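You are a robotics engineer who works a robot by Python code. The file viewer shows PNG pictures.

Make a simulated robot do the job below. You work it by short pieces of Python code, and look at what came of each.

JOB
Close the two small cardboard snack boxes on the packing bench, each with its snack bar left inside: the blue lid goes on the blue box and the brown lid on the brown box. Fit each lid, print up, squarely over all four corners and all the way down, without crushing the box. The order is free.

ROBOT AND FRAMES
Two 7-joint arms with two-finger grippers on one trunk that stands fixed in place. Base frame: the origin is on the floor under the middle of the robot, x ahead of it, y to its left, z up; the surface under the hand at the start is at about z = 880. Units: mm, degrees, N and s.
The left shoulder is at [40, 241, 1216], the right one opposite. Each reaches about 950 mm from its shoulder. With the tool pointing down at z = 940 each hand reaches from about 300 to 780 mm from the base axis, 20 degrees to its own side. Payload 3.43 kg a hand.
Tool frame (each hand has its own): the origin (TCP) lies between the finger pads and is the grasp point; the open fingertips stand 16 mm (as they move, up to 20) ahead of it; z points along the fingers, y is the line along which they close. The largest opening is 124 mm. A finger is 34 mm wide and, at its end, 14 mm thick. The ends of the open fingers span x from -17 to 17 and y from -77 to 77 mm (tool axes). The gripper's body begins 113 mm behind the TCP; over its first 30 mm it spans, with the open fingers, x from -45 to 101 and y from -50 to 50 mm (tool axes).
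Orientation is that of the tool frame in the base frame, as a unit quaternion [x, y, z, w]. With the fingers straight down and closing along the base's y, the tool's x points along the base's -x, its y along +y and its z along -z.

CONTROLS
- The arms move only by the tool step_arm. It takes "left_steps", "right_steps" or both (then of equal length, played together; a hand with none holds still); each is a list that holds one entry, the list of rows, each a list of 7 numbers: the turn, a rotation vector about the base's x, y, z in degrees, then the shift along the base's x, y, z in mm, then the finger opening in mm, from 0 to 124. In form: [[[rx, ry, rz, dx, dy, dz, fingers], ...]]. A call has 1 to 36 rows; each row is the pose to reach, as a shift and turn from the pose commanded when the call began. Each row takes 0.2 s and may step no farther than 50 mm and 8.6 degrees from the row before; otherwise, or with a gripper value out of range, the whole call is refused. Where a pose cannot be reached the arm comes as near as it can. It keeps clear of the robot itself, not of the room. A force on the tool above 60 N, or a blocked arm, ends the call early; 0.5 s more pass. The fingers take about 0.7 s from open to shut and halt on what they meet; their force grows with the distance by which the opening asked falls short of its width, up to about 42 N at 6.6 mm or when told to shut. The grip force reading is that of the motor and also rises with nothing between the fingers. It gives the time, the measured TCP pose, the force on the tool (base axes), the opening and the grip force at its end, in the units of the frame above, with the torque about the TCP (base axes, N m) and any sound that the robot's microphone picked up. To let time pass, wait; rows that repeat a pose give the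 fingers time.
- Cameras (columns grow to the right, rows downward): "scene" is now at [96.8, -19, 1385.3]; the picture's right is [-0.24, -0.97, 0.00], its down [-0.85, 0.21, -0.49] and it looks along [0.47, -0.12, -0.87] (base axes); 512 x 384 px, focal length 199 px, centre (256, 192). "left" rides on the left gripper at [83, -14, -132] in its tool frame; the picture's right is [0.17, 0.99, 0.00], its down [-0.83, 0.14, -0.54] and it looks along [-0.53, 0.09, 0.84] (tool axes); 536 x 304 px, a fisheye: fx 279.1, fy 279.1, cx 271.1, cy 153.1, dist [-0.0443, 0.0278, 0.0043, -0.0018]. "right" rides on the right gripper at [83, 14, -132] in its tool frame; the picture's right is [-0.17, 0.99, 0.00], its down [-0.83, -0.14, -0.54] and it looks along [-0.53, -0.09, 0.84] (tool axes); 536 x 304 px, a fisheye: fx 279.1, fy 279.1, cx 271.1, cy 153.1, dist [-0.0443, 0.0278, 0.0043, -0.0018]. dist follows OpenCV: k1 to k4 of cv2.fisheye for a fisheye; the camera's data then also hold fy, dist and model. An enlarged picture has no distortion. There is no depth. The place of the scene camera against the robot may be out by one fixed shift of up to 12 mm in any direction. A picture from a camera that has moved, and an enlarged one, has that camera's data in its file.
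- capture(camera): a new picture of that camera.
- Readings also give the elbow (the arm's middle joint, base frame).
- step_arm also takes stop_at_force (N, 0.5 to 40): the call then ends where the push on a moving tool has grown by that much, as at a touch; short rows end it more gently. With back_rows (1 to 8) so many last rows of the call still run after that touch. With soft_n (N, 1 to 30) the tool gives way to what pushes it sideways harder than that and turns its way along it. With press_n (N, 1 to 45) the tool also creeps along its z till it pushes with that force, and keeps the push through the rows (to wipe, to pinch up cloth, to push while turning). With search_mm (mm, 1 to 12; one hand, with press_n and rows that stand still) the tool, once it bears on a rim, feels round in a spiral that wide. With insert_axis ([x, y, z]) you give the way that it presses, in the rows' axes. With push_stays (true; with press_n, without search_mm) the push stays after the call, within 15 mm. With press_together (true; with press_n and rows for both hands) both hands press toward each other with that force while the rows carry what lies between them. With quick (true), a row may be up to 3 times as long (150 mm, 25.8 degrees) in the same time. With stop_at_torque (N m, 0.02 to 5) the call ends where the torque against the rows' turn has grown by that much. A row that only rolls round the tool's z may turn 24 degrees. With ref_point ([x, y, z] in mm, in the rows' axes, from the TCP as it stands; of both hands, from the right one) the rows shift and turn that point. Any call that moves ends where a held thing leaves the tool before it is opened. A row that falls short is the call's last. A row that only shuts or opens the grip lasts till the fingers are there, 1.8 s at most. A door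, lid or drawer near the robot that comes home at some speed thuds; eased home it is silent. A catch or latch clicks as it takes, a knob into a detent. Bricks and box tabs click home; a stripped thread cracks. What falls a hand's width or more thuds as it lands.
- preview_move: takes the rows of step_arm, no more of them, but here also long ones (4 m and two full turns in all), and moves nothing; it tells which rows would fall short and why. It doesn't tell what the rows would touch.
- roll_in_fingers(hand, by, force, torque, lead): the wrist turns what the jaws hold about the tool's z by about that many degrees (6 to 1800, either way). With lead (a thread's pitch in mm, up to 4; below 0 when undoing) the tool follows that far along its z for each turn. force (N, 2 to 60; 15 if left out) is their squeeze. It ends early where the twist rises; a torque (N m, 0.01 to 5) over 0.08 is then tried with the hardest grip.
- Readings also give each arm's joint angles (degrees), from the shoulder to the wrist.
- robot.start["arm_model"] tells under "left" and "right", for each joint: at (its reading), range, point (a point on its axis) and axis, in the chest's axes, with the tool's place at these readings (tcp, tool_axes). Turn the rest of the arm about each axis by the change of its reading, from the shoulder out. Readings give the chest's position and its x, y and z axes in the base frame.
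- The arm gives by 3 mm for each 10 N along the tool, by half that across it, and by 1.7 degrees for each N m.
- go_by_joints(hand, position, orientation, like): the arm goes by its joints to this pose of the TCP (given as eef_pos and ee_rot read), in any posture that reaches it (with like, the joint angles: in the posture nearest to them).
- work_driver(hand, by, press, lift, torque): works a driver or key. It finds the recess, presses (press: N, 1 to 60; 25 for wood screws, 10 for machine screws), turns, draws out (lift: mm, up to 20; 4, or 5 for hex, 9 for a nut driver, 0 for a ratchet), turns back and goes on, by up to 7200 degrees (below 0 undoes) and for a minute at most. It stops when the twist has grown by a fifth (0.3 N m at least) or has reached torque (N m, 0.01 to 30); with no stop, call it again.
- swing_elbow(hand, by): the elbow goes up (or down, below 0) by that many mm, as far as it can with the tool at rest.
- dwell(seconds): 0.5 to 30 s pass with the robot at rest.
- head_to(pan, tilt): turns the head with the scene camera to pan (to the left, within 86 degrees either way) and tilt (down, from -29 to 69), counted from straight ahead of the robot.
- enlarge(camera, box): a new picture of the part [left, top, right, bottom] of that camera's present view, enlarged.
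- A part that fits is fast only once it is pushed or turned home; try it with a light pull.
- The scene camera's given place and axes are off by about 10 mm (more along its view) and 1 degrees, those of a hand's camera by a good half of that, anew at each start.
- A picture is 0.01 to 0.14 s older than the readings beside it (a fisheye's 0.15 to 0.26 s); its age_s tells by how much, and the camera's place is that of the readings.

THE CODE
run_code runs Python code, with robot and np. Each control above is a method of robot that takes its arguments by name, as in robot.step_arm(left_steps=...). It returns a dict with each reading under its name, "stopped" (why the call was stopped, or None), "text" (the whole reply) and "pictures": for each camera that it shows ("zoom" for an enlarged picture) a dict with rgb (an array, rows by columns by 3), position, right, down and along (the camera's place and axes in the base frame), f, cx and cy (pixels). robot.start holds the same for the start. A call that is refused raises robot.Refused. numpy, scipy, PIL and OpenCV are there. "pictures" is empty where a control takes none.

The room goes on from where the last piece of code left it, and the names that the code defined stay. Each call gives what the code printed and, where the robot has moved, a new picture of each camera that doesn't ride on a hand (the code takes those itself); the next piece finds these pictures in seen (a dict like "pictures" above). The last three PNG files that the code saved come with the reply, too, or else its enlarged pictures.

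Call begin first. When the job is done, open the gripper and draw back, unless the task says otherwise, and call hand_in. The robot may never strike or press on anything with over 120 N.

Request:
begin()

```text
The code runs in /workdir/runs/start0.
clock: 0.0
left_eef_pos: [371.2, 186.9, 1099.6]
left_ee_rot: [-0.017, 1.0, 0.0, 0.0]
left_ft_force: [-0.4, -0.3, 0.1]
left_moment: [0.0, 0.01, 0.03]
left_finger_gap: 123.9
left_gripper_force: 0.1
left_joint angles: [101.2, 50.3, -78.3, 128.8, -115.9, 126.0, -141.5]
left_elbow: [292.8, 505.4, 1273.8]
right_eef_pos: [328.2, -94.0, 1192.3]
right_ee_rot: [-0.015, 1.0, 0.002, 0.0]
right_ft_force: [-0.4, -0.5, 0.4]
right_moment: [-0.01, -0.01, 0.04]
right_finger_gap: 124.2
right_gripper_force: 0.0
right_joint angles: [116.9, 34.1, -78.0, 122.6, -99.0, 123.3, -130.7]
right_elbow: [321.3, -423.4, 1367.4]
chest position: [0.0, 0.3, 1215.6]
chest axes: [[1.0, 0.0, 0.0], [0.0, 1.0, 0.0], [0.0, 0.0, 1.0]]
head pan, tilt: [-13.9, 60.7]
at 0 s; pictures: scene
```

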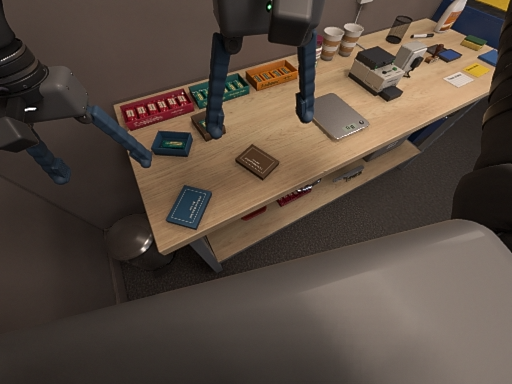

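```python
from PIL import Image
import json
print(robot.start.keys())
print(robot.start['arm_model'])
print({k:v for k,v in robot.start['pictures']['scene'].items() if k!='rgb'})
z=robot.enlarge(camera='scene',box=[130,90,300,240])
print({k:v for k,v in z['pictures']['zoom'].items() if k!='rgb'})
Z0=z['pictures']['zoom']
Image.fromarray(Z0['rgb']).save('z.png')
for c in ['left','right']:
    r=robot.capture(camera=c)
    p=r['pictures'][c]
    print({k:v for k,v in p.items() if k!='rgb'})
    Image.fromarray(p['rgb']).resize((1072,608),Image.BICUBIC).save(c+'.png')
```

```text
dict_keys(['stopped', 'text', 'clock', 'left_eef_pos', 'left_ee_rot', 'left_ft_force', 'left_moment', 'left_finger_gap', 'left_gripper_force', 'left_joint angles', 'left_elbow', 'right_eef_pos', 'right_ee_rot', 'right_ft_force', 'right_moment', 'right_finger_gap', 'right_gripper_force', 'right_joint angles', 'right_elbow', 'chest position', 'chest axes', 'head pan, tilt', 'pictures', 'arm_model'])
{'left': {'at': [101.19, 50.29, -78.34, 128.79, -115.92, 126.01, -141.55], 'range': [[-66.0, 170.0], [-23.0, 147.0], [-147.0, 147.0], [2.0, 144.0], [-164.0, 164.0], [-164.0, 164.0], [-172.0, 172.0]], 'point': [[40.0, 168.3, 0.0], [40.0, 241.2, 0.0], [108.9, 325.8, 13.6], [291.4, 503.5, 56.2], [336.7, 406.7, 86.2], [371.3, 187.3, 129.4], [371.3, 187.3, 74.4]], 'axis': [[0.0, -1.0, 0.0], [-0.194, 0.0, 0.981], [-0.6268, -0.7693, -0.124], [0.3425, -0.1292, -0.9306], [-0.1529, 0.9696, -0.1909], [0.5159, 0.6956, 0.5], [0.0001, 0.0002, 1.0]], 'slides': [False, False, False, False, False, False, False], 'tcp': [371.2, 187.3, -115.6], 'tool_axes': [[-0.9995, -0.033, 0.0001], [-0.033, 0.9995, -0.0001], [-0.0001, -0.0002, -1.0]]}, 'right': {'at': [116.86, 34.06, -77.99, 122.63, -98.98, 123.26, -130.69], 'range': [[-66.0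, 170.0], [-23.0, 147.0], [-147.0, 147.0], [2.0, 144.0], [-164.0, 164.0], [-164.0, 164.0], [-172.0, 172.0]], 'point': [[40.0, -168.4, 0.0], [40.0, -241.3, 0.0], [121.2, -302.8, 41.1], [323.0, -421.0, 150.7], [342.1, -317.3, 185.1], [327.1, -94.6, 222.0], [327.1, -94.5, 167.0]], 'axis': [[0.0, -1.0, 0.0], [0.4519, 0.0, -0.8921], [0.7391, -0.56, 0.3744], [-0.5459, -0.1724, 0.8199], [-0.0662, 0.9844, 0.1629], [-0.6737, 0.5453, -0.4988], [-0.0006, 0.0018, -1.0]], 'slides': [False, False, False, False, False, False, False], 'tcp': [326.9, -94.2, -23.0], 'tool_axes': [[-0.9995, -0.0303, 0.0006], [-0.0303, 0.9995, 0.0018], [-0.0006, 0.0018, -1.0]]}}
{'position': array([  96.8,  -19. , 1385.3]), 'right': array([-0.2402, -0.9707,  0.    ]), 'down': array([-0.8465,  0.2095, -0.4894]), 'along': array([ 0.475 , -0.1176, -0.8721]), 'f': 199.0, 'cx': 256.0, 'cy': 192.0, 'age_s': 0.087}
{'position': array([  96.8,  -19. , 1385.3]), 'right': array([-0.2402, -0.9707,  0.    ]), 'down': array([-0.8465,  0.2095, -0.4894]), 'along': array([ 0.475 , -0.1176, -0.8721]), 'f': 509.5, 'cx': 361.0, 'cy': 261.1, 'age_s': 0.087}
{'position': array([ 290.8,  171.3, 1232.7]), 'right': array([-1.992e-01,  9.800e-01,  4.000e-04]), 'down': array([0.8253, 0.1676, 0.5392]), 'along': array([ 0.5284,  0.1077, -0.8422]), 'f': 279.1, 'cx': 271.1, 'cy': 153.1, 'fy': 279.1, 'dist': array([-0.0443,  0.0278,  0.0043, -0.0018]), 'model': 'fisheye', 'age_s': 0.178}
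{'position': array([ 244.2,  -83.4, 1325.6]), 'right': array([0.1358, 0.9907, 0.0018]), 'down': array([ 0.8342, -0.1153,  0.5392]), 'along': array([ 0.5344, -0.0718, -0.8421]), 'f': 279.1, 'cx': 271.1, 'cy': 153.1, 'fy': 279.1, 'dist': array([-0.0443,  0.0278,  0.0043, -0.0018]), 'model': 'fisheye', 'age_s': 0.232}
at 0 s; pictures: z.png, left.png, right.png
```

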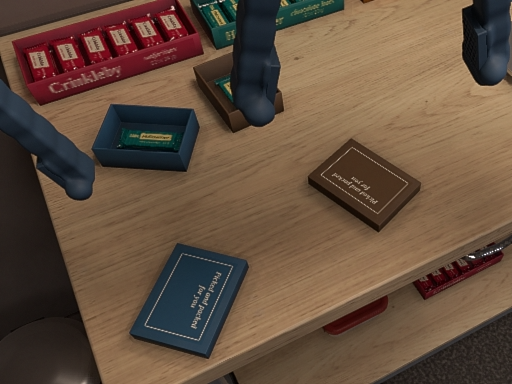

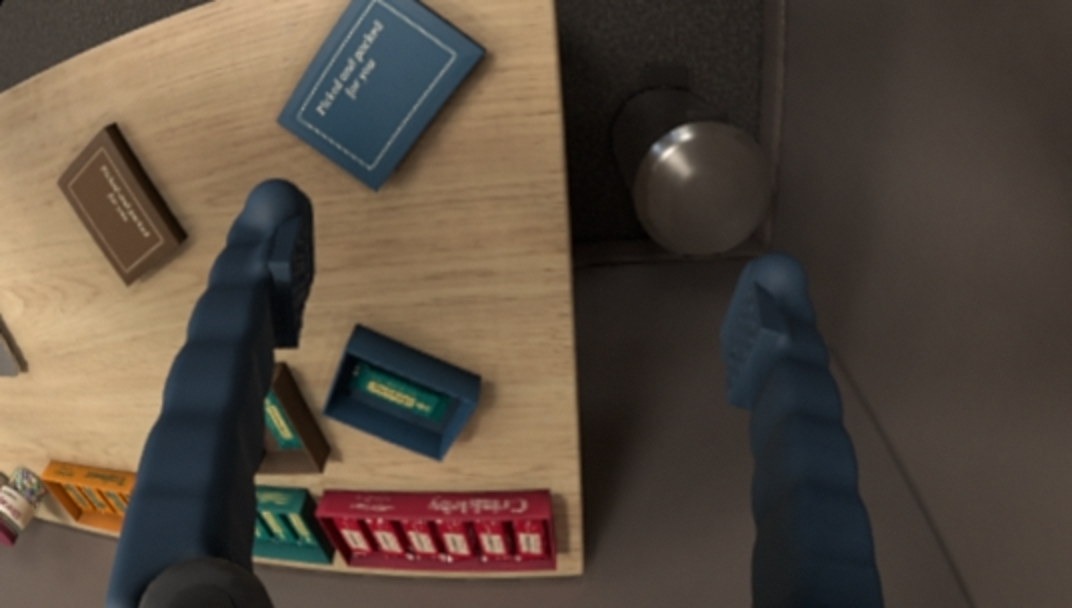

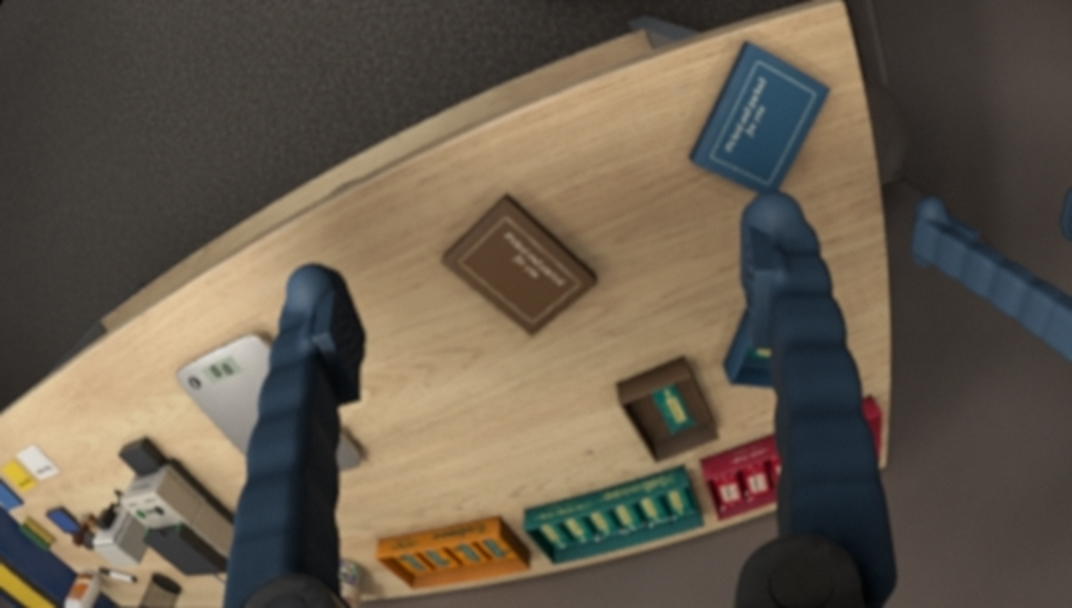

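```python
import cv2
from scipy.spatial.transform import Rotation as R
np.set_printoptions(precision=2,suppress=True)
def ray(p,u,v):
    if p.get('model')=='fisheye':
        K=np.array([[p['f'],0,p['cx']],[0,p['fy'],p['cy']],[0,0,1.]])
        x,y=cv2.fisheye.undistortPoints(np.array([[[u,v]]],float),K,np.array(p['dist'],float))[0,0]
    else:
        x=(u-p['cx'])/p['f'];y=(v-p['cy'])/p['f']
    d=x*np.array(p['right'])+y*np.array(p['down'])+np.array(p['along'])
    return d/np.linalg.norm(d)
def onz(p,u,v,z):
    d=ray(p,u,v);o=np.array(p['position'])
    return o+d*(z-o[2])/d[2]
def proj(p,P):
    P=np.atleast_2d(np.array(P,float))-np.array(p['position'])
    c=np.stack([P@np.array(p['right']),P@np.array(p['down']),P@np.array(p['along'])],1)
    if p.get('model')=='fisheye':
        r=np.hypot(c[:,0],c[:,1]);th=np.arctan2(r,c[:,2]);k=p['dist']
        td=th*(1+k[0]*th**2+k[1]*th**4+k[2]*th**6+k[3]*th**8)
        s=td/np.maximum(r,1e-9)
        return np.stack([p['cx']+p['f']*c[:,0]*s,p['cy']+p['fy']*c[:,1]*s],1)
    return np.stack([p['cx']+p['f']*c[:,0]/c[:,2],p['cy']+p['f']*c[:,1]/c[:,2]],1)
def tri(obs):
    A=np.zeros((3,3));b=np.zeros(3)
    for p,u,v in obs:
        d=ray(p,u,v);M=np.eye(3)-np.outer(d,d);A+=M;b+=M@np.array(p['position'])
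    X=np.linalg.solve(A,b)
    return X,[np.linalg.norm(np.cross(X-p['position'],ray(p,u,v))) for p,u,v in obs]
def cap(c):
    return robot.capture(camera=c)['pictures'][c]
L0=cap('left');R0=cap('right')
def show(name,pts,p,z):
    Q=np.array([onz(p,u,v,z) for u,v in pts]);print(name,Q.mean(0));print(Q)
    print([round(np.linalg.norm(Q[i]-Q[(i+1)%4]),1) for i in range(4)],[round(np.degrees(np.arctan2(*(Q[(i+1)%4]-Q[i])[1::-1])),1) for i in range(4)])
show('bluelid',[(177,243),(248,261),(208,351),(130,333)],Z0,895)
show('brownlid',[(352,139),(421,181),(378,224),(308,177)],Z0,895)
show('bluebox',[(110,104),(195,110),(180,152),(93,148)],Z0,915)
print(tri([(Z0,177,243),(L0,376/2,189/2)]))
print(tri([(Z0,248,261),(L0,278/2,121/2),(R0,691/2,157/2)]))
print(tri([(Z0,130,333),(L0,486/2,50/2),(R0,829/2,89/2)]))
print(tri([(Z0,93,148),(L0,480/2,376/2)]))
print(tri([(Z0,110,104),(L0,441/2,460/2)]))
print(tri([(Z0,195,110),(L0,323/2,413/2)]))
print(tri([(Z0,180,152),(L0,357/2,324/2)]))
```

```text
bluelid [367.31  99.89 895.  ]
[[436.29 110.36 895.  ]
 [393.92  35.9  895.  ]
 [300.28  88.87 895.  ]
 [338.75 164.41 895.  ]]
[np.float64(85.7), np.float64(107.6), np.float64(84.8), np.float64(111.5)] [np.float64(-119.6), np.float64(150.5), np.float64(63.0), np.float64(-29.0)]
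brownlid [ 473.5  -116.44  895.  ]
[[ 539.87 -116.86  895.  ]
 [ 454.3  -182.31  895.  ]
 [ 406.66 -115.86  895.  ]
 [ 493.17  -50.73  895.  ]]
[np.float64(107.7), np.float64(81.8), np.float64(108.3), np.float64(81.0)] [np.float64(-142.6), np.float64(125.6), np.float64(37.0), np.float64(-54.8)]
bluebox [601.35 132.65 915.  ]
[[653.93 174.03 915.  ]
 [617.13  69.33 915.  ]
 [551.34  92.79 915.  ]
 [582.99 194.44 915.  ]]
[np.float64(111.0), np.float64(69.9), np.float64(106.5), np.float64(73.8)] [np.float64(-109.4), np.float64(160.4), np.float64(72.7), np.float64(-16.1)]
(array([414.65,  99.38, 932.29]), [np.float64(3.8052235080713626), np.float64(3.805223508071589)])
(array([386.85,  24.58, 909.75]), [np.float64(9.854231387182944), np.float64(4.357845584200096), np.float64(7.44107861812543)])
(array([331.83, 149.42, 907.66]), [np.float64(9.645122085377343), np.float64(2.8533839301897), np.float64(7.411462298157658)])
(array([532.48, 176.1 , 955.97]), [np.float64(6.014965086615249), np.float64(6.01496508661551)])
(array([613.88, 159.45, 952.51]), [np.float64(2.834519611171333), np.float64(2.834519611171097)])
(array([594.29,  64.66, 942.42]), [np.float64(5.029556159260554), np.float64(5.029556159260573)])
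(array([520.53,  87.96, 938.85]), [np.float64(5.846912507306111), np.float64(5.846912507306022)])
at 0 s; pictures: none, as the robot has not moved
```

```python
S={k:v for k,v in robot.start.items()}
GAP={'left':124.,'right':124.}
def upd(r):
    for k,v in r.items():
        if k not in('pictures',): S[k]=v
    return r
def pose(h):
    return np.array(S[h+'_eef_pos'],float),R.from_quat(S[h+'_ee_rot'])
def down(yaw=0,tilt=0):
    # yaw about base z from the standard downward pose; tilt about tool y
    return R.from_euler('z',yaw,degrees=True)*R.from_quat([0,1,0,0])*R.from_euler('y',tilt,degrees=True)
def mkrows(h,pos=None,rot=None,gap=None,step=35,astep=7,hold=0):
    p0,r0=pose(h)
    d=np.zeros(3) if pos is None else np.array(pos,float)-p0
    rv=np.zeros(3) if rot is None else (rot*r0.inv()).as_rotvec(degrees=True)
    n=max(1,int(np.ceil(max(np.linalg.norm(d)/step,np.linalg.norm(rv)/astep))))
    g=GAP[h] if gap is None else gap
    rows=[[*(rv*(i+1)/n),*(d*(i+1)/n),g] for i in range(n)]
    rows+= [rows[-1]]*hold
    return [[float(x) for x in r] for r in rows]
def stat(h):
    p,r=pose(h)
    m=r.as_matrix()
    print(h,'pos',p,'yaw %.2f'%np.degrees(np.arctan2(-m[0,1],m[1,1])),'z',np.round(m[:,2]*100,2),'F',S[h+'_ft_force'],'M',S[h+'_moment'],'gap',S[h+'_finger_gap'],'gf',S[h+'_gripper_force'],'stop',S.get('stopped'))
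def move(h,pos=None,rot=None,gap=None,step=35,astep=7,hold=0,quiet=False,**kw):
    rows=mkrows(h,pos,rot,gap,step,astep,hold)
    if gap is not None: GAP[h]=gap
    r=upd(robot.step_arm(**{h+'_steps':[rows]},**kw))
    if not quiet: stat(h)
    return r
def rel(h,d,rv=(0,0,0),gap=None,n=1,hold=0,quiet=False,**kw):
    if gap is not None: GAP[h]=gap
    rows=[[*(np.array(rv,float)*(i+1)/n),*(np.array(d,float)*(i+1)/n),GAP[h]] for i in range(n)]
    rows+=[rows[-1]]*hold
    rows=[[float(x) for x in r] for r in rows]
    r=upd(robot.step_arm(**{h+'_steps':[rows]},**kw))
    if not quiet: stat(h)
    return r
def prev(h,pos=None,rot=None):
    return robot.preview_move(**{h+'_steps':[mkrows(h,pos,rot)]})['text']
V={}
def snap(h,name,save=True):
    upd(robot.dwell(seconds=0.5))
    p=cap(h); p['tcp']=pose(h); p['hand']=h
    V[name]=p
    if save: Image.fromarray(p['rgb']).resize((1072,608),Image.BICUBIC).save(name+'.png')
    return p
print(prev('right',[340,-330,1180],down(0)))
r=move('right',[340,-330,1180],down(0))
print(r['text'])
print(r['pictures'].keys())
print(prev('left',[420,100,1060],down(0)))
move('left',[420,100,1060],down(0))
p=snap('left','a1')
```

```text
every row is in reach
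right pos [ 339.3 -329.  1180.3] yaw 0.11 z [   0.2    0.  -100. ] F [0.3, 0.7, 0.2] M [0.03, -0.03, 0.0] gap 124.2 gf 0.1 stop None
clock: 2.4
left_eef_pos: [371.3, 186.9, 1099.6]
left_ee_rot: [-0.017, 1.0, 0.0, 0.0]
left_ft_force: [-0.3, -0.3, 0.0]
left_moment: [0.0, -0.02, -0.03]
left_finger_gap: 123.9
left_gripper_force: 0.1
left_joint angles: [101.2, 50.3, -78.3, 128.8, -115.9, 126.0, -141.5]
left_elbow: [291.1, 505.5, 1270.4]
right_eef_pos: [339.3, -329.0, 1180.3]
right_ee_rot: [-0.001, 1.0, 0.0, 0.001]
right_ft_force: [0.3, 0.7, 0.2]
right_moment: [0.03, -0.03, 0.0]
right_finger_gap: 124.2
right_gripper_force: 0.1
right_joint angles: [140.7, 71.0, -107.9, 125.8, -107.9, 132.8, -172.6]
right_elbow: [140.6, -577.2, 1323.8]
right joints allow a turn about the tool's z of: [360.0, 0.0]
chest position: [0.0, 0.3, 1215.6]
chest axes: [[1.0, 0.0, 0.0], [0.0, 1.0, 0.0], [0.0, 0.0, 1.0]]
head pan, tilt: [-13.9, 60.7]
dict_keys([])
every row is in reach
left pos [ 417.4  102.7 1057.7] yaw -0.34 z [   0.     0.4 -100. ] F [0.3, 0.7, 0.6] M [0.0, 0.03, 0.0] gap 123.9 gf 0.1 stop None
at 4 s; pictures: scene, a1.png
```

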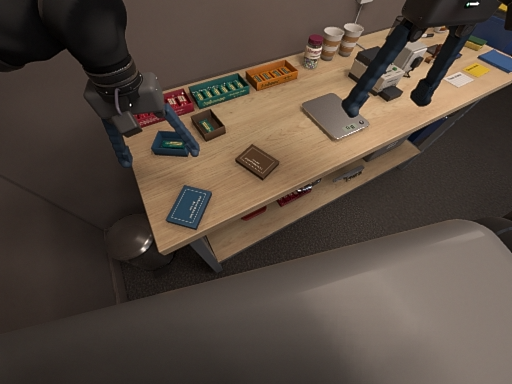

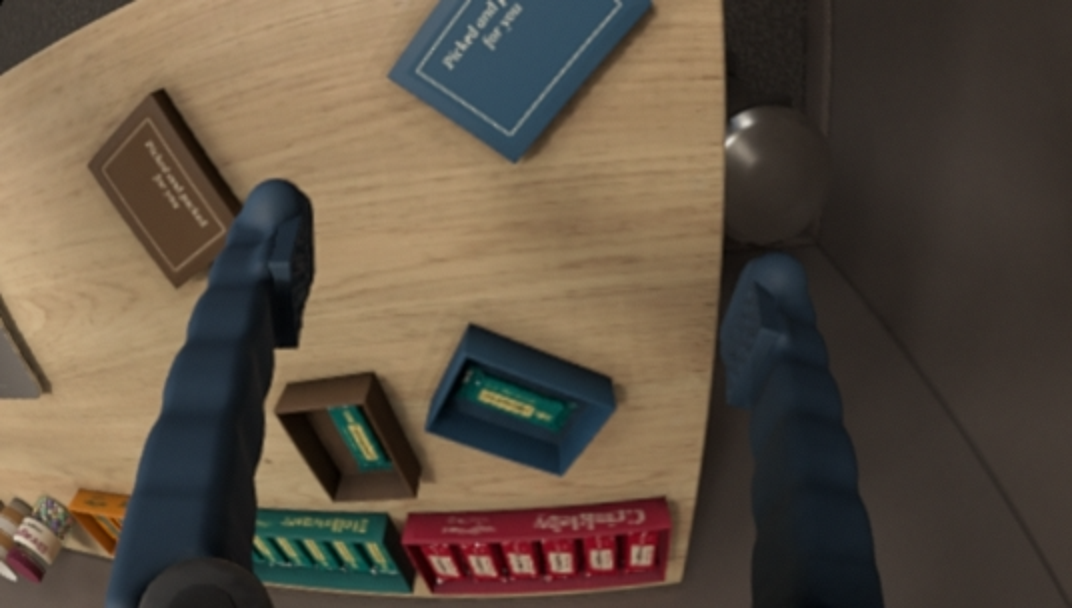

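```python
stat('left')
print({k:v for k,v in V['a1'].items() if k!='rgb'})
move('left',[370,100,1010],down(0)); snap('left','a2'); stat('left')
move('left',[585,120,1020],down(0)); snap('left','a3'); stat('left')
z=robot.enlarge(camera='left',box=[170,20,420,200])['pictures']['zoom']
print({k:v for k,v in z.items() if k!='rgb'},z['rgb'].shape)
Image.fromarray(z['rgb']).save('z.png')
```

```text
left pos [ 418.1  102.3 1058.8] yaw -0.34 z [   0.2    0.2 -100. ] F [-0.9, -0.1, -0.1] M [-0.01, 0.0, 0.02] gap 123.9 gf 0.2 stop None
{'position': array([ 336.6,   88. , 1192.3]), 'right': array([-0.16,  0.99,  0.  ]), 'down': array([0.83, 0.14, 0.54]), 'along': array([ 0.54,  0.09, -0.84]), 'f': 279.1, 'cx': 271.1, 'cy': 153.1, 'fy': 279.1, 'dist': array([-0.04,  0.03,  0.  , -0.  ]), 'model': 'fisheye', 'age_s': 0.173, 'tcp': (array([ 418.1,  102.3, 1058.8]), Rotation.from_matrix(array([[-1.  ,  0.01,  0.  ],
                            [ 0.01,  1.  ,  0.  ],
                            [-0.  ,  0.  , -1.  ]]))), 'hand': 'left'}
left pos [ 371.8   99.1 1009.4] yaw 0.46 z [   0.2   -0.4 -100. ] F [-1.3, 0.4, 0.1] M [-0.02, -0.04, -0.04] gap 123.9 gf 0.1 stop None
left pos [ 371.6   98.9 1009.4] yaw 0.46 z [   0.    -0.4 -100. ] F [0.3, -0.4, 0.3] M [0.02, 0.0, -0.02] gap 123.9 gf 0.0 stop None
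left pos [ 587.3  121.6 1020.8] yaw -0.00 z [  -0.4    0.  -100. ] F [-0.5, -0.3, 0.1] M [0.03, 0.0, -0.01] gap 123.9 gf 0.0 stop None
left pos [ 587.1  121.4 1020.8] yaw -0.11 z [  -0.2    0.4 -100. ] F [-0.5, 0.7, 0.8] M [0.01, -0.01, -0.01] gap 123.9 gf 0.1 stop None
{'position': array([ 505.7,  108.2, 1153.2]), 'right': array([-0.16,  0.99,  0.  ]), 'down': array([0.83, 0.14, 0.54]), 'along': array([ 0.53,  0.09, -0.84]), 'f': 495.3, 'cx': 207.5, 'cy': 367.3, 'age_s': 0.197} (536, 536, 3)
at 8 s; pictures: scene, a2.png, a3.png, z.png
```

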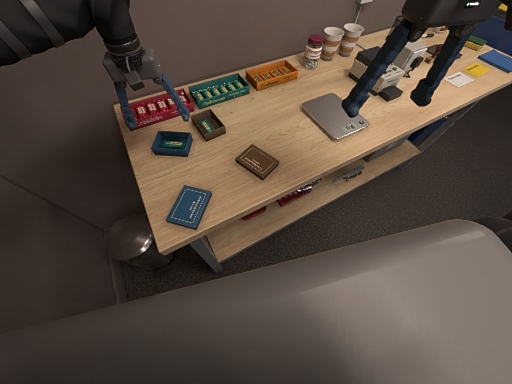

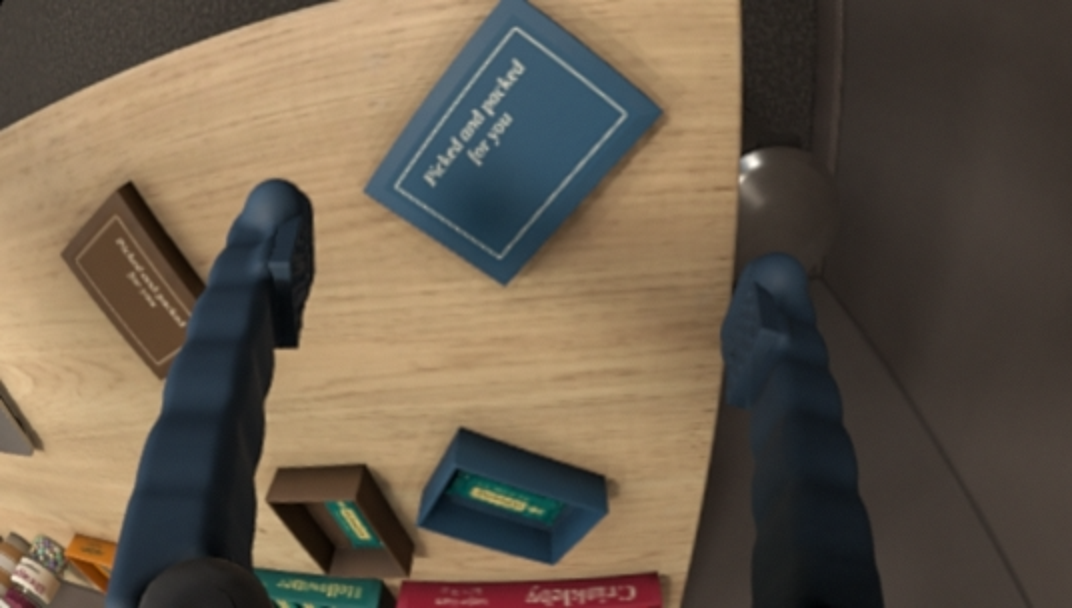

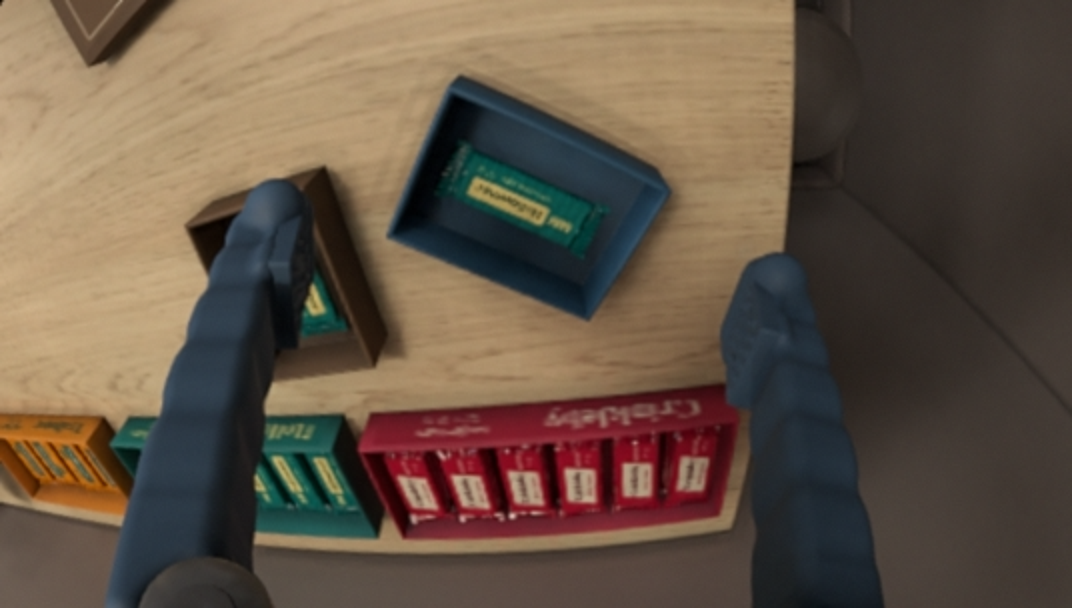

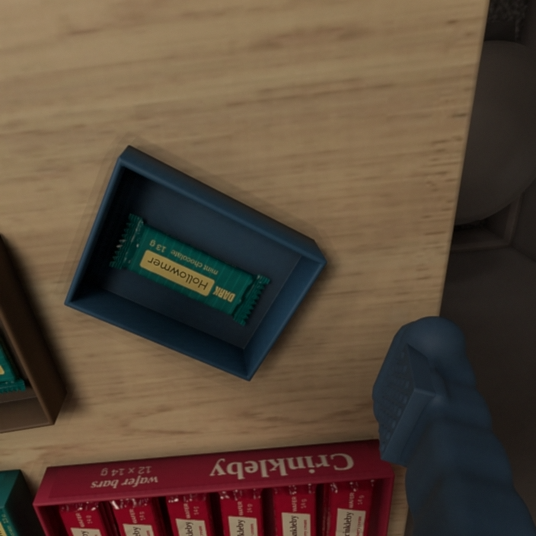

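```python
print(S['left_joint angles'])
for pos,yaw in [([590,125,1020],72),([590,125,1020],-108),([590,125,950],72),([590,125,950],-108),([370,95,1000],-29),([370,95,900],-29),([470,-116,905],37),([620,0,940],15),([470,-116,1000],-53)]:
    print(pos,yaw,prev('left',pos,down(yaw)))
```

```text
[95.8, 27.3, -90.8, 84.0, -122.2, 113.1, -160.5]
[590, 125, 1020] 72 every row is in reach
[590, 125, 1020] -108 left hand would fall short: row 4, 5, 6, 7, 8, 9, 10, 11, 12, 13, 14, 15, 16 (row 4: joint 7 at its end (1 is at the shoulder); short by 1.0 mm and 9.0 degrees; another posture of the arm reaches the last pose)
[590, 125, 950] 72 every row is in reach
[590, 125, 950] -108 left hand would fall short: row 4, 5, 6, 7, 8, 9, 10, 11, 12, 13, 14, 15, 16 (row 4: joint 7 at its end (1 is at the shoulder); short by 5.0 mm and 8.0 degrees; another posture of the arm reaches the last pose)
[370, 95, 1000] -29 every row is in reach
[370, 95, 900] -29 every row is in reach
[470, -116, 905] 37 every row is in reach
[620, 0, 940] 15 every row is in reach
[470, -116, 1000] -53 left hand would fall short: row 7, 8 (row 7: joint 7 at its end (1 is at the shoulder); short by 13.0 mm and 3.0 degrees; another posture of the arm reaches the last pose)
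at 8 s; pictures: scene
```

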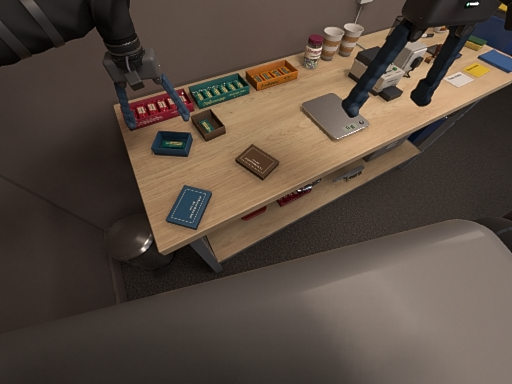

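```python
print(onz(V['a1'],820/2,243/2,0),onz(V['a1'],825/2,10/2,0),onz(V['a1'],740/2,243/2,0),onz(V['a2'],820/2,280/2,0),onz(V['a2'],838/2,10/2,0))
print(S['left_elbow'])
print('bench corner',onz(V['a1'],683/2,582/2,880),onz(V['a1'],722/2,10/2,880))
```

```text
[786.01 901.22   0.  ] [216.59 712.16   0.  ] [832.57 672.76   0.  ] [804.57 894.     0.  ] [154.65 697.56   0.  ]
[380.1, 380.3, 1247.4]
bench corner [893.05 349.66 880.  ] [325.75 188.48 880.  ]
at 8 s; pictures: none, as the robot has not moved
```

```python
def zoom(h,name,P=None,half=70,box=None,save=True):
    if box is None:
        p=cap(h)
        u,v=proj(p,P)[0]
        W,H=(536,304) if h!='scene' else (512,384)
        hw=half;hh=half
        if h=='scene': hh=half*0.75
        u=np.clip(u,hw,W-hw);v=np.clip(v,hh,H-hh)
        box=[int(round(u-hw)),int(round(v-hh)),int(round(u+hw)),int(round(v+hh))]
    z=robot.enlarge(camera=h,box=box)['pictures']['zoom']
    z['hand']=h
    if h!='scene': z['tcp']=pose(h)
    V[name]=z
    if save: Image.fromarray(z['rgb']).save(name+'.png')
    return z
BB=[590,135,900];BR=[625,5,900];LB=[370,95,895];LR=[470,-116,895]
snap('left','b0',False); zoom('left','b0z',BB,75,save=False)
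move('left',[590,135,1010],down(72));snap('left','b1',False);zoom('left','b1z',BB,80)
move('left',[600,100,1030],down(120));snap('left','b2',False);zoom('left','b2z',BB,75);zoom('left','b2y',BR,75)
print(S['left_joint angles'],S['left_elbow'])
```

```text
left pos [ 588.7  132.9 1011.4] yaw 72.02 z [   0.24   -0.32 -100.  ] F [-0.1, 0.7, 0.4] M [-0.02, -0.01, 0.0] gap 123.9 gf 0.1 stop None
left pos [ 599.6  100.  1030.2] yaw 120.00 z [  -0.2    -0.35 -100.  ] F [-0.1, -0.7, -0.1] M [0.03, -0.01, 0.01] gap 123.9 gf 0.1 stop None
[87.6, 22.3, -76.5, 78.8, -139.8, 127.3, -49.6] [392.2, 351.3, 1207.0]
at 14 s; pictures: scene, b1z.png, b2z.png, b2y.png
```

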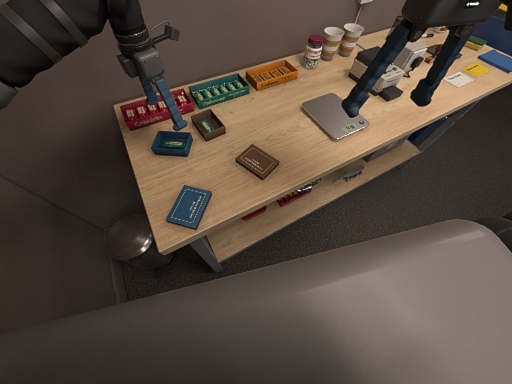

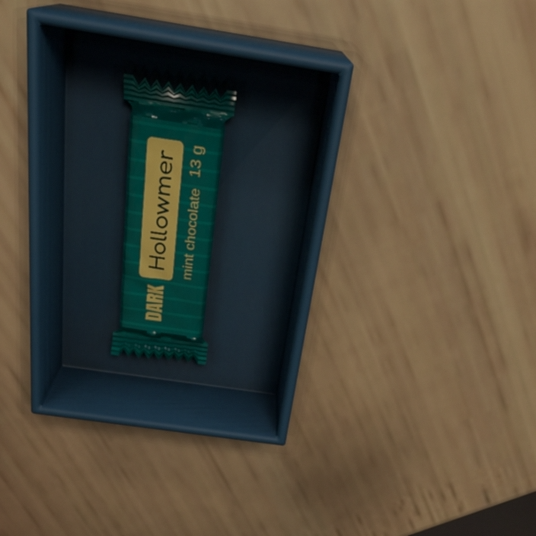

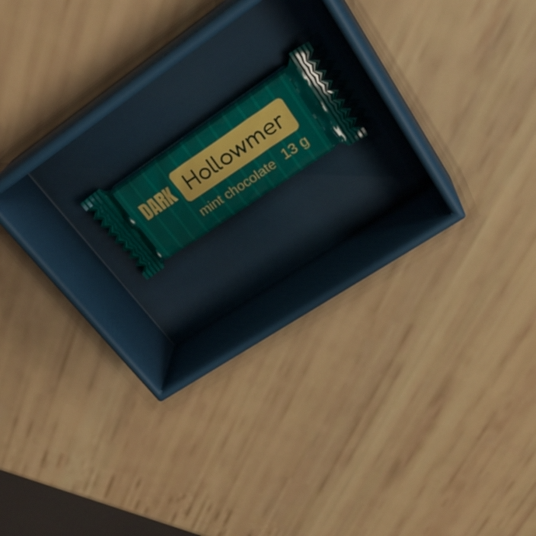

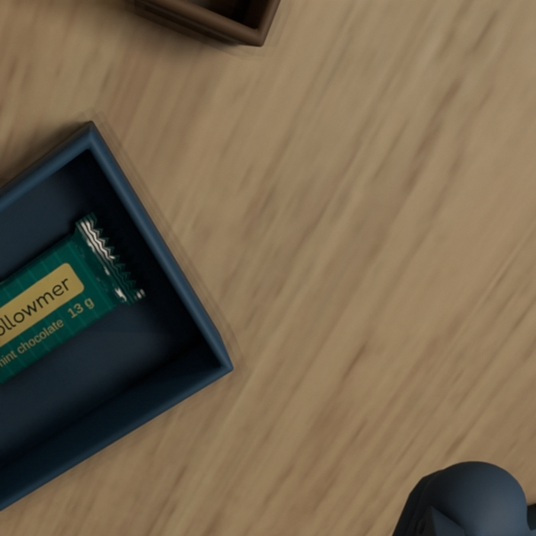

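```python
for n in ['b0z','b1z','b2z']: print(n,{k:v for k,v in V[n].items() if k in('position','right','down','along','f','cx','cy')})
V['a3z']=z
obs={'A':[('a3z',122,160),('b1z',27,9)],'B':[('a3z',327,262),('b1z',32,412)],'C':[('a3z',249,380),('b1z',286,444),('b2z',161,400)],'D':[('a3z',65,304),('b1z',353,66),('b2z',465,214)]}
for k,o in obs.items(): print(k,tri([(V[n],u,v) for n,u,v in o]))
Image.fromarray(V['b0z']['rgb']).save('b0z.png')
Image.fromarray(V['b2']['rgb']).resize((1072,608),Image.BICUBIC).save('b2.png')
```

```text
b0z {'position': array([ 505.6,  108.2, 1153.2]), 'right': array([-0.16,  0.99,  0.  ]), 'down': array([0.83, 0.14, 0.54]), 'along': array([ 0.53,  0.09, -0.84]), 'f': 867.7, 'cx': 219.2, 'cy': 507.0}
b1z {'position': array([ 576.7,   50. , 1144.5]), 'right': array([-0.99,  0.15, -0.  ]), 'down': array([0.12, 0.83, 0.54]), 'along': array([ 0.08,  0.53, -0.84]), 'f': 811.0, 'cx': 271.8, 'cy': 485.6}
b2z {'position': array([ 655.2,   34.4, 1163.1]), 'right': array([-0.77, -0.64,  0.  ]), 'down': array([-0.53,  0.65,  0.54]), 'along': array([-0.34,  0.41, -0.84]), 'f': 903.1, 'cx': 321.2, 'cy': 412.6}
A (array([575.52,  68.34, 998.3 ]), [np.float64(42.5556606344908), np.float64(42.55566063449085)])
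B (array([613.1 , 154.68, 951.75]), [np.float64(43.28492769568263), np.float64(43.28492769568275)])
C (array([603.43, 140.61, 989.54]), [np.float64(7.571054495938496), np.float64(17.080716136046703), np.float64(10.97041797296817)])
D (array([581.71,  67.35, 990.64]), [np.float64(8.246055926541842), np.float64(16.571673080407912), np.float64(10.490529545826675)])
at 14 s; pictures: b0z.png, b2.png
```

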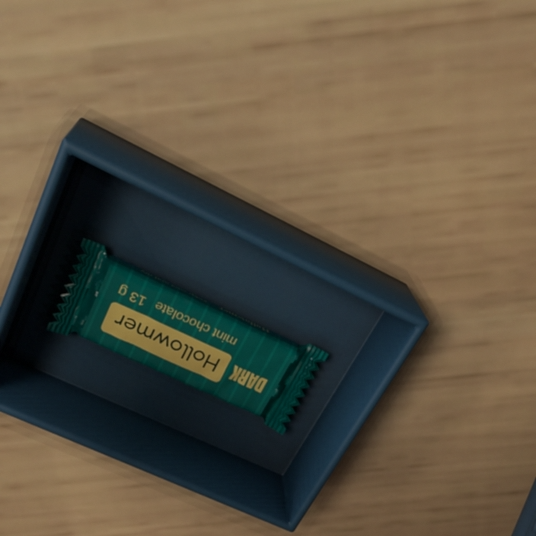

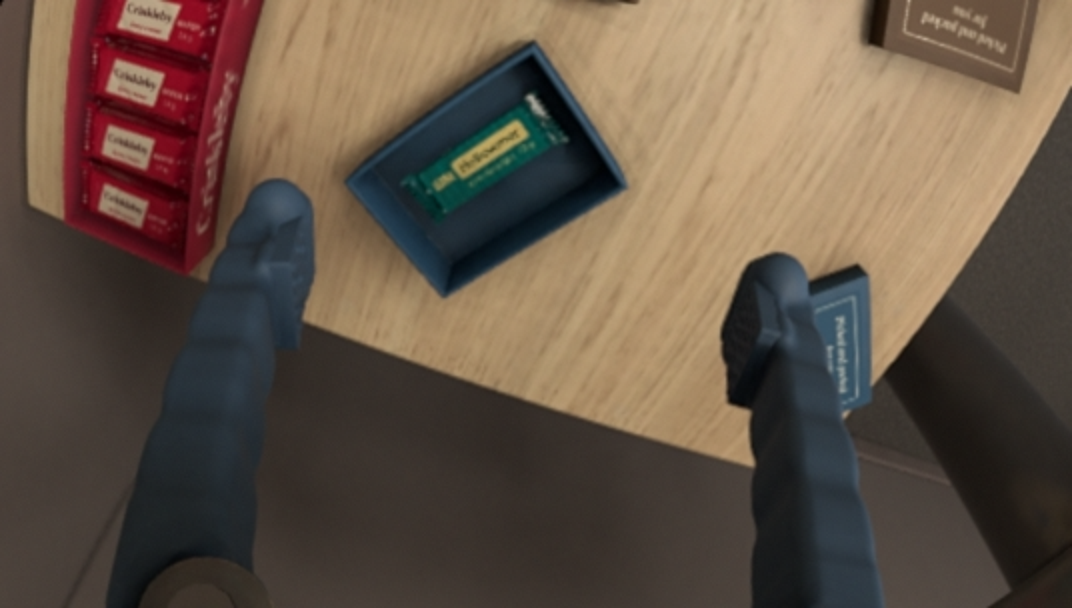

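```python
obs={'mm':[('a3z',122,160),('b0z',66,141),('b1z',353,66),('b2z',465,214)],'mp':[('a3z',327,262),('b0z',428,323),('b1z',286,444),('b2z',161,400)],'pp':[('a3z',249,380),('b0z',293,531),('b1z',32,412)],'pm':[('a3z',65,304),('b1z',27,9)]}
for k,o in obs.items(): print(k,tri([(V[n],u,v) for n,u,v in o]))
BB=[600,125,905];BR=[650,0,905]
move('left',[640,10,1030],down(105));snap('left','b3',False);zoom('left','b3z',BR,90)
move('left',[625,0,1020],down(15));snap('left','b4',False);zoom('left','b4z',BR,90)
move('left',[470,-110,1010],down(37));snap('left','b5',False);zoom('left','b5z',LR,90)
print(S['left_joint angles'],S['left_elbow'])
```

```text
mm (array([557.38,  76.37, 897.95]), [np.float64(1.6179149399590584), np.float64(2.8341093814050247), np.float64(1.209714705405311), np.float64(4.845502079410613)])
mp (array([591.75, 190.13, 897.37]), [np.float64(2.5288301530507007), np.float64(2.6160105484064387), np.float64(0.5477170922210465), np.float64(5.170699671608794)])
pp (array([675.48, 163.95, 894.77]), [np.float64(1.5360161654675761), np.float64(0.8918082722113897), np.float64(2.422137882900029)])
pm (array([641.72,  48.64, 893.24]), [np.float64(1.5446641312546965), np.float64(1.5446641312546843)])
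left pos [ 638.2    8.5 1030.3] yaw 104.95 z [   0.24    0.32 -100.  ] F [-0.3, -0.1, -0.2] M [0.03, -0.02, -0.01] gap 123.9 gf 0.1 stop None
left pos [ 627.4    2.5 1018.7] yaw 15.06 z [   0.6     0.08 -100.  ] F [0.2, -0.1, 0.3] M [-0.02, 0.01, 0.02] gap 123.9 gf 0.0 stop None
left pos [ 470.7 -110.8 1010.9] yaw 36.72 z [   0.38    0.13 -100.  ] F [-0.2, -0.2, 0.6] M [0.01, -0.01, -0.01] gap 123.9 gf 0.0 stop None
[90.0, 0.8, -83.6, 85.3, -130.8, 118.8, -99.1] [409.1, 217.4, 1219.2]
at 22 s; pictures: scene, b3z.png, b4z.png, b5z.png
```

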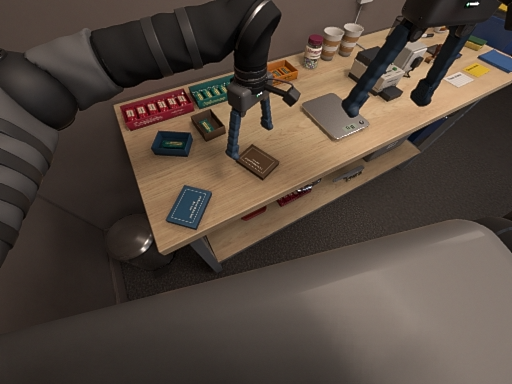

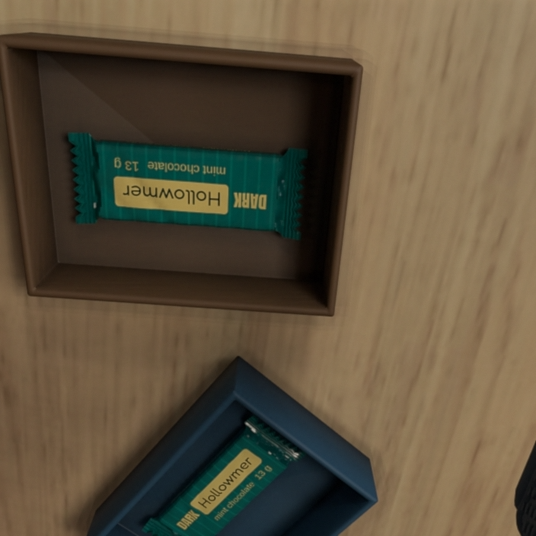

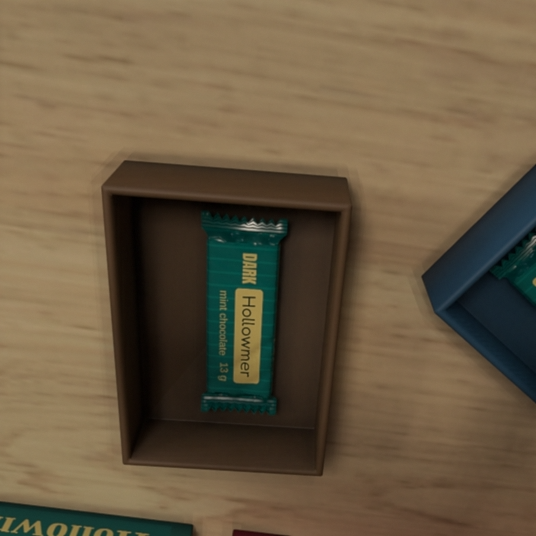

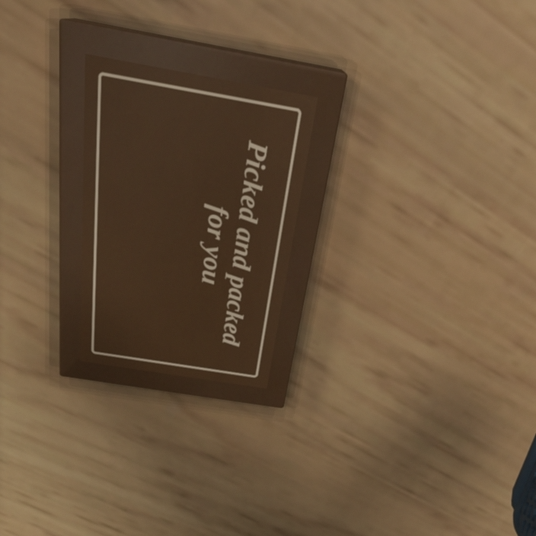

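```python
move('left',[500,-70,1030],down(70,-25));snap('left','b6',False);zoom('left','b6z',LR,90,save=False)
move('left',[440,-20,1040],down(20,20));snap('left','b7',False);zoom('left','b7z',[450,-20,880],90,save=False)
move('left',[420,60,1040],down(60)*R.from_euler('x',20,degrees=True));snap('left','b8',False);zoom('left','b8z',LB,90)
move('left',[380,100,1020],down(61));snap('left','b9',False);zoom('left','b9z',LB,95)
move('left',[365,100,1020],down(-29));snap('left','b10',False);zoom('left','b10z',LB,95)
print(S['left_joint angles'],S['left_elbow'])
```

```text
left pos [ 499.5  -71.3 1029.2] yaw 69.99 z [ 14.43  39.65 -90.66] F [-0.4, 0.0, -0.4] M [-0.03, 0.01, 0.0] gap 123.9 gf 0.0 stop None
left pos [ 440.3  -16.9 1040.2] yaw 20.26 z [-32.61 -12.22 -93.74] F [0.9, -0.6, -0.7] M [0.02, 0.04, -0.04] gap 123.9 gf 0.0 stop None
left pos [ 420.3   58.4 1039.2] yaw 60.06 z [ 29.1  -16.87 -94.17] F [-0.1, -0.3, 0.6] M [-0.03, -0.01, -0.03] gap 123.9 gf 0.1 stop None
left pos [ 379.7  100.5 1021.2] yaw 60.93 z [   0.17    0.1  -100.  ] F [0.0, -0.8, 0.1] M [0.03, 0.01, 0.0] gap 123.9 gf 0.0 stop None
left pos [ 364.    99.2 1018.8] yaw -29.07 z [   0.24    0.14 -100.  ] F [-0.2, 0.2, 0.5] M [0.01, -0.01, 0.02] gap 123.9 gf 0.1 stop None
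[97.1, 36.3, -88.5, 129.5, -118.0, 110.7, -151.6] [350.2, 434.1, 1255.2]
at 35 s; pictures: scene, b8z.png, b9z.png, b10z.png
```

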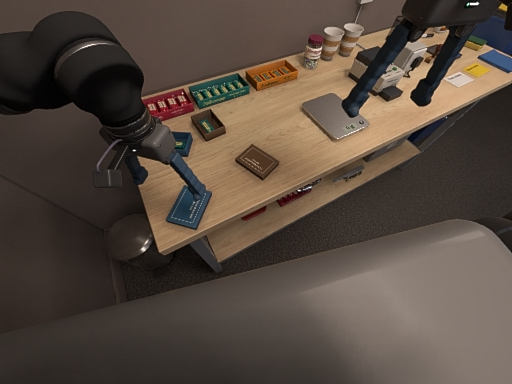

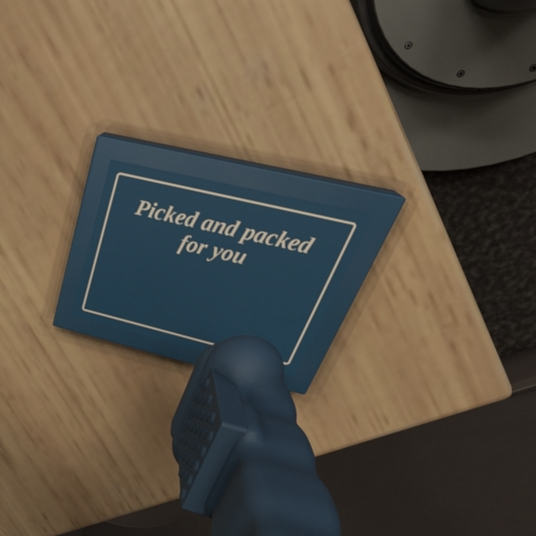

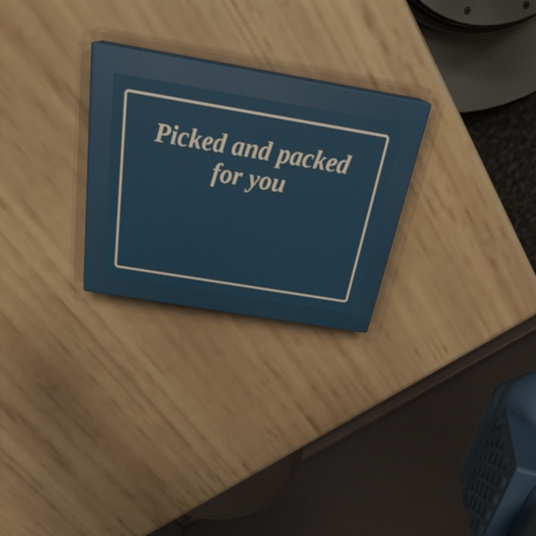

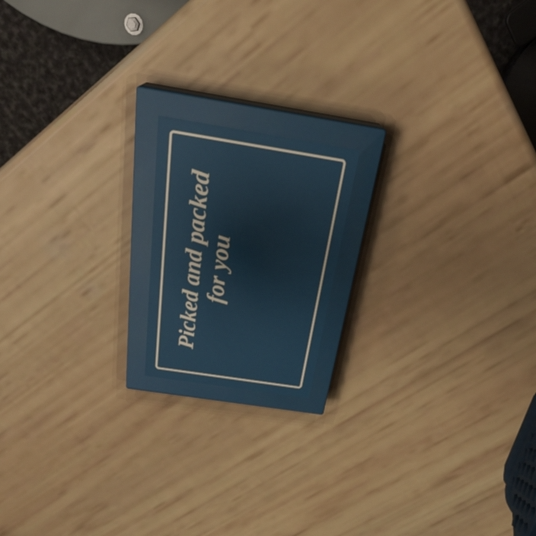

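```python
import time,pickle
from scipy.optimize import least_squares
groups={}
for n in ['a1','a2','a3']+['b%d'%i for i in range(11)]:
    groups[n]=[m for m in V if m==n or (m[:-1]==n and m[-1] in 'zy')]
print(groups)
def ortho(p,z,x0,x1,y0,y1,res):
    xs=np.arange(x1,x0,-1/res);ys=np.arange(y1,y0,-1/res)
    X,Y=np.meshgrid(xs,ys,indexing='ij')
    P=np.stack([X.ravel(),Y.ravel(),np.full(X.size,z)],1)
    uv=proj(p,P).astype(np.float32)
    behind=((P-p['position'])@p['along'])<20
    uv[behind]=-100
    mx=uv[:,0].reshape(X.shape);my=uv[:,1].reshape(X.shape)
    im=cv2.remap(p['rgb'],mx,my,cv2.INTER_CUBIC)
    H,W=p['rgb'].shape[:2]
    mask=((mx>3)&(mx<W-4)&(my>3)&(my<H-4))
    return im,mask,mx,my
sift=cv2.SIFT_create(contrastThreshold=0.012)
FE={}
fm=np.zeros((304,536),np.uint8)
cv2.fillPoly(fm,[np.array([[120,80],[165,80],[165,180],[135,304],[45,304],[70,200]]),np.array([[365,118],[415,118],[450,304],[368,304],[352,180]])],1)
t=time.time()
for g,ms in groups.items():
    for m in ms:
        p=V[m];res=2.0
        im,mask,mx,my=ortho(p,880,250,800,-250,260,res)
        if p.get('model')=='fisheye':
            mask&=cv2.remap(fm,mx,my,cv2.INTER_NEAREST)==0
        gr=cv2.cvtColor(im,cv2.COLOR_RGB2GRAY)
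        mask=cv2.erode(mask.astype(np.uint8),np.ones((9,9),np.uint8))
        kp,de=sift.detectAndCompute(gr,mask)
        pts=np.array([k.pt for k in kp],np.float32)
        xy=np.stack([800-pts[:,1]/res,260-pts[:,0]/res],1)
        uv=proj(p,np.c_[xy,np.full(len(xy),880)])
        FE[m]=(g,xy,uv,de,np.array([k.angle for k in kp]))
print({m:len(f[1]) for m,f in FE.items()},time.time()-t)
```

```text
{'a1': ['a1'], 'a2': ['a2'], 'a3': ['a3', 'a3z'], 'b0': ['b0', 'b0z'], 'b1': ['b1', 'b1z'], 'b2': ['b2', 'b2z', 'b2y'], 'b3': ['b3', 'b3z'], 'b4': ['b4', 'b4z'], 'b5': ['b5', 'b5z'], 'b6': ['b6', 'b6z'], 'b7': ['b7', 'b7z'], 'b8': ['b8', 'b8z'], 'b9': ['b9', 'b9z'], 'b10': ['b10', 'b10z']}
{'a1': 745, 'a2': 958, 'a3': 604, 'a3z': 922, 'b0': 587, 'b0z': 243, 'b1': 593, 'b1z': 278, 'b2': 769, 'b2z': 285, 'b2y': 235, 'b3': 713, 'b3z': 532, 'b4': 581, 'b4z': 365, 'b5': 852, 'b5z': 359, 'b6': 583, 'b6z': 817, 'b7': 829, 'b7z': 367, 'b8': 712, 'b8z': 666, 'b9': 586, 'b9z': 547, 'b10': 791, 'b10z': 657} 60.31223440170288
at 35 s; pictures: none, as the robot has not moved
```

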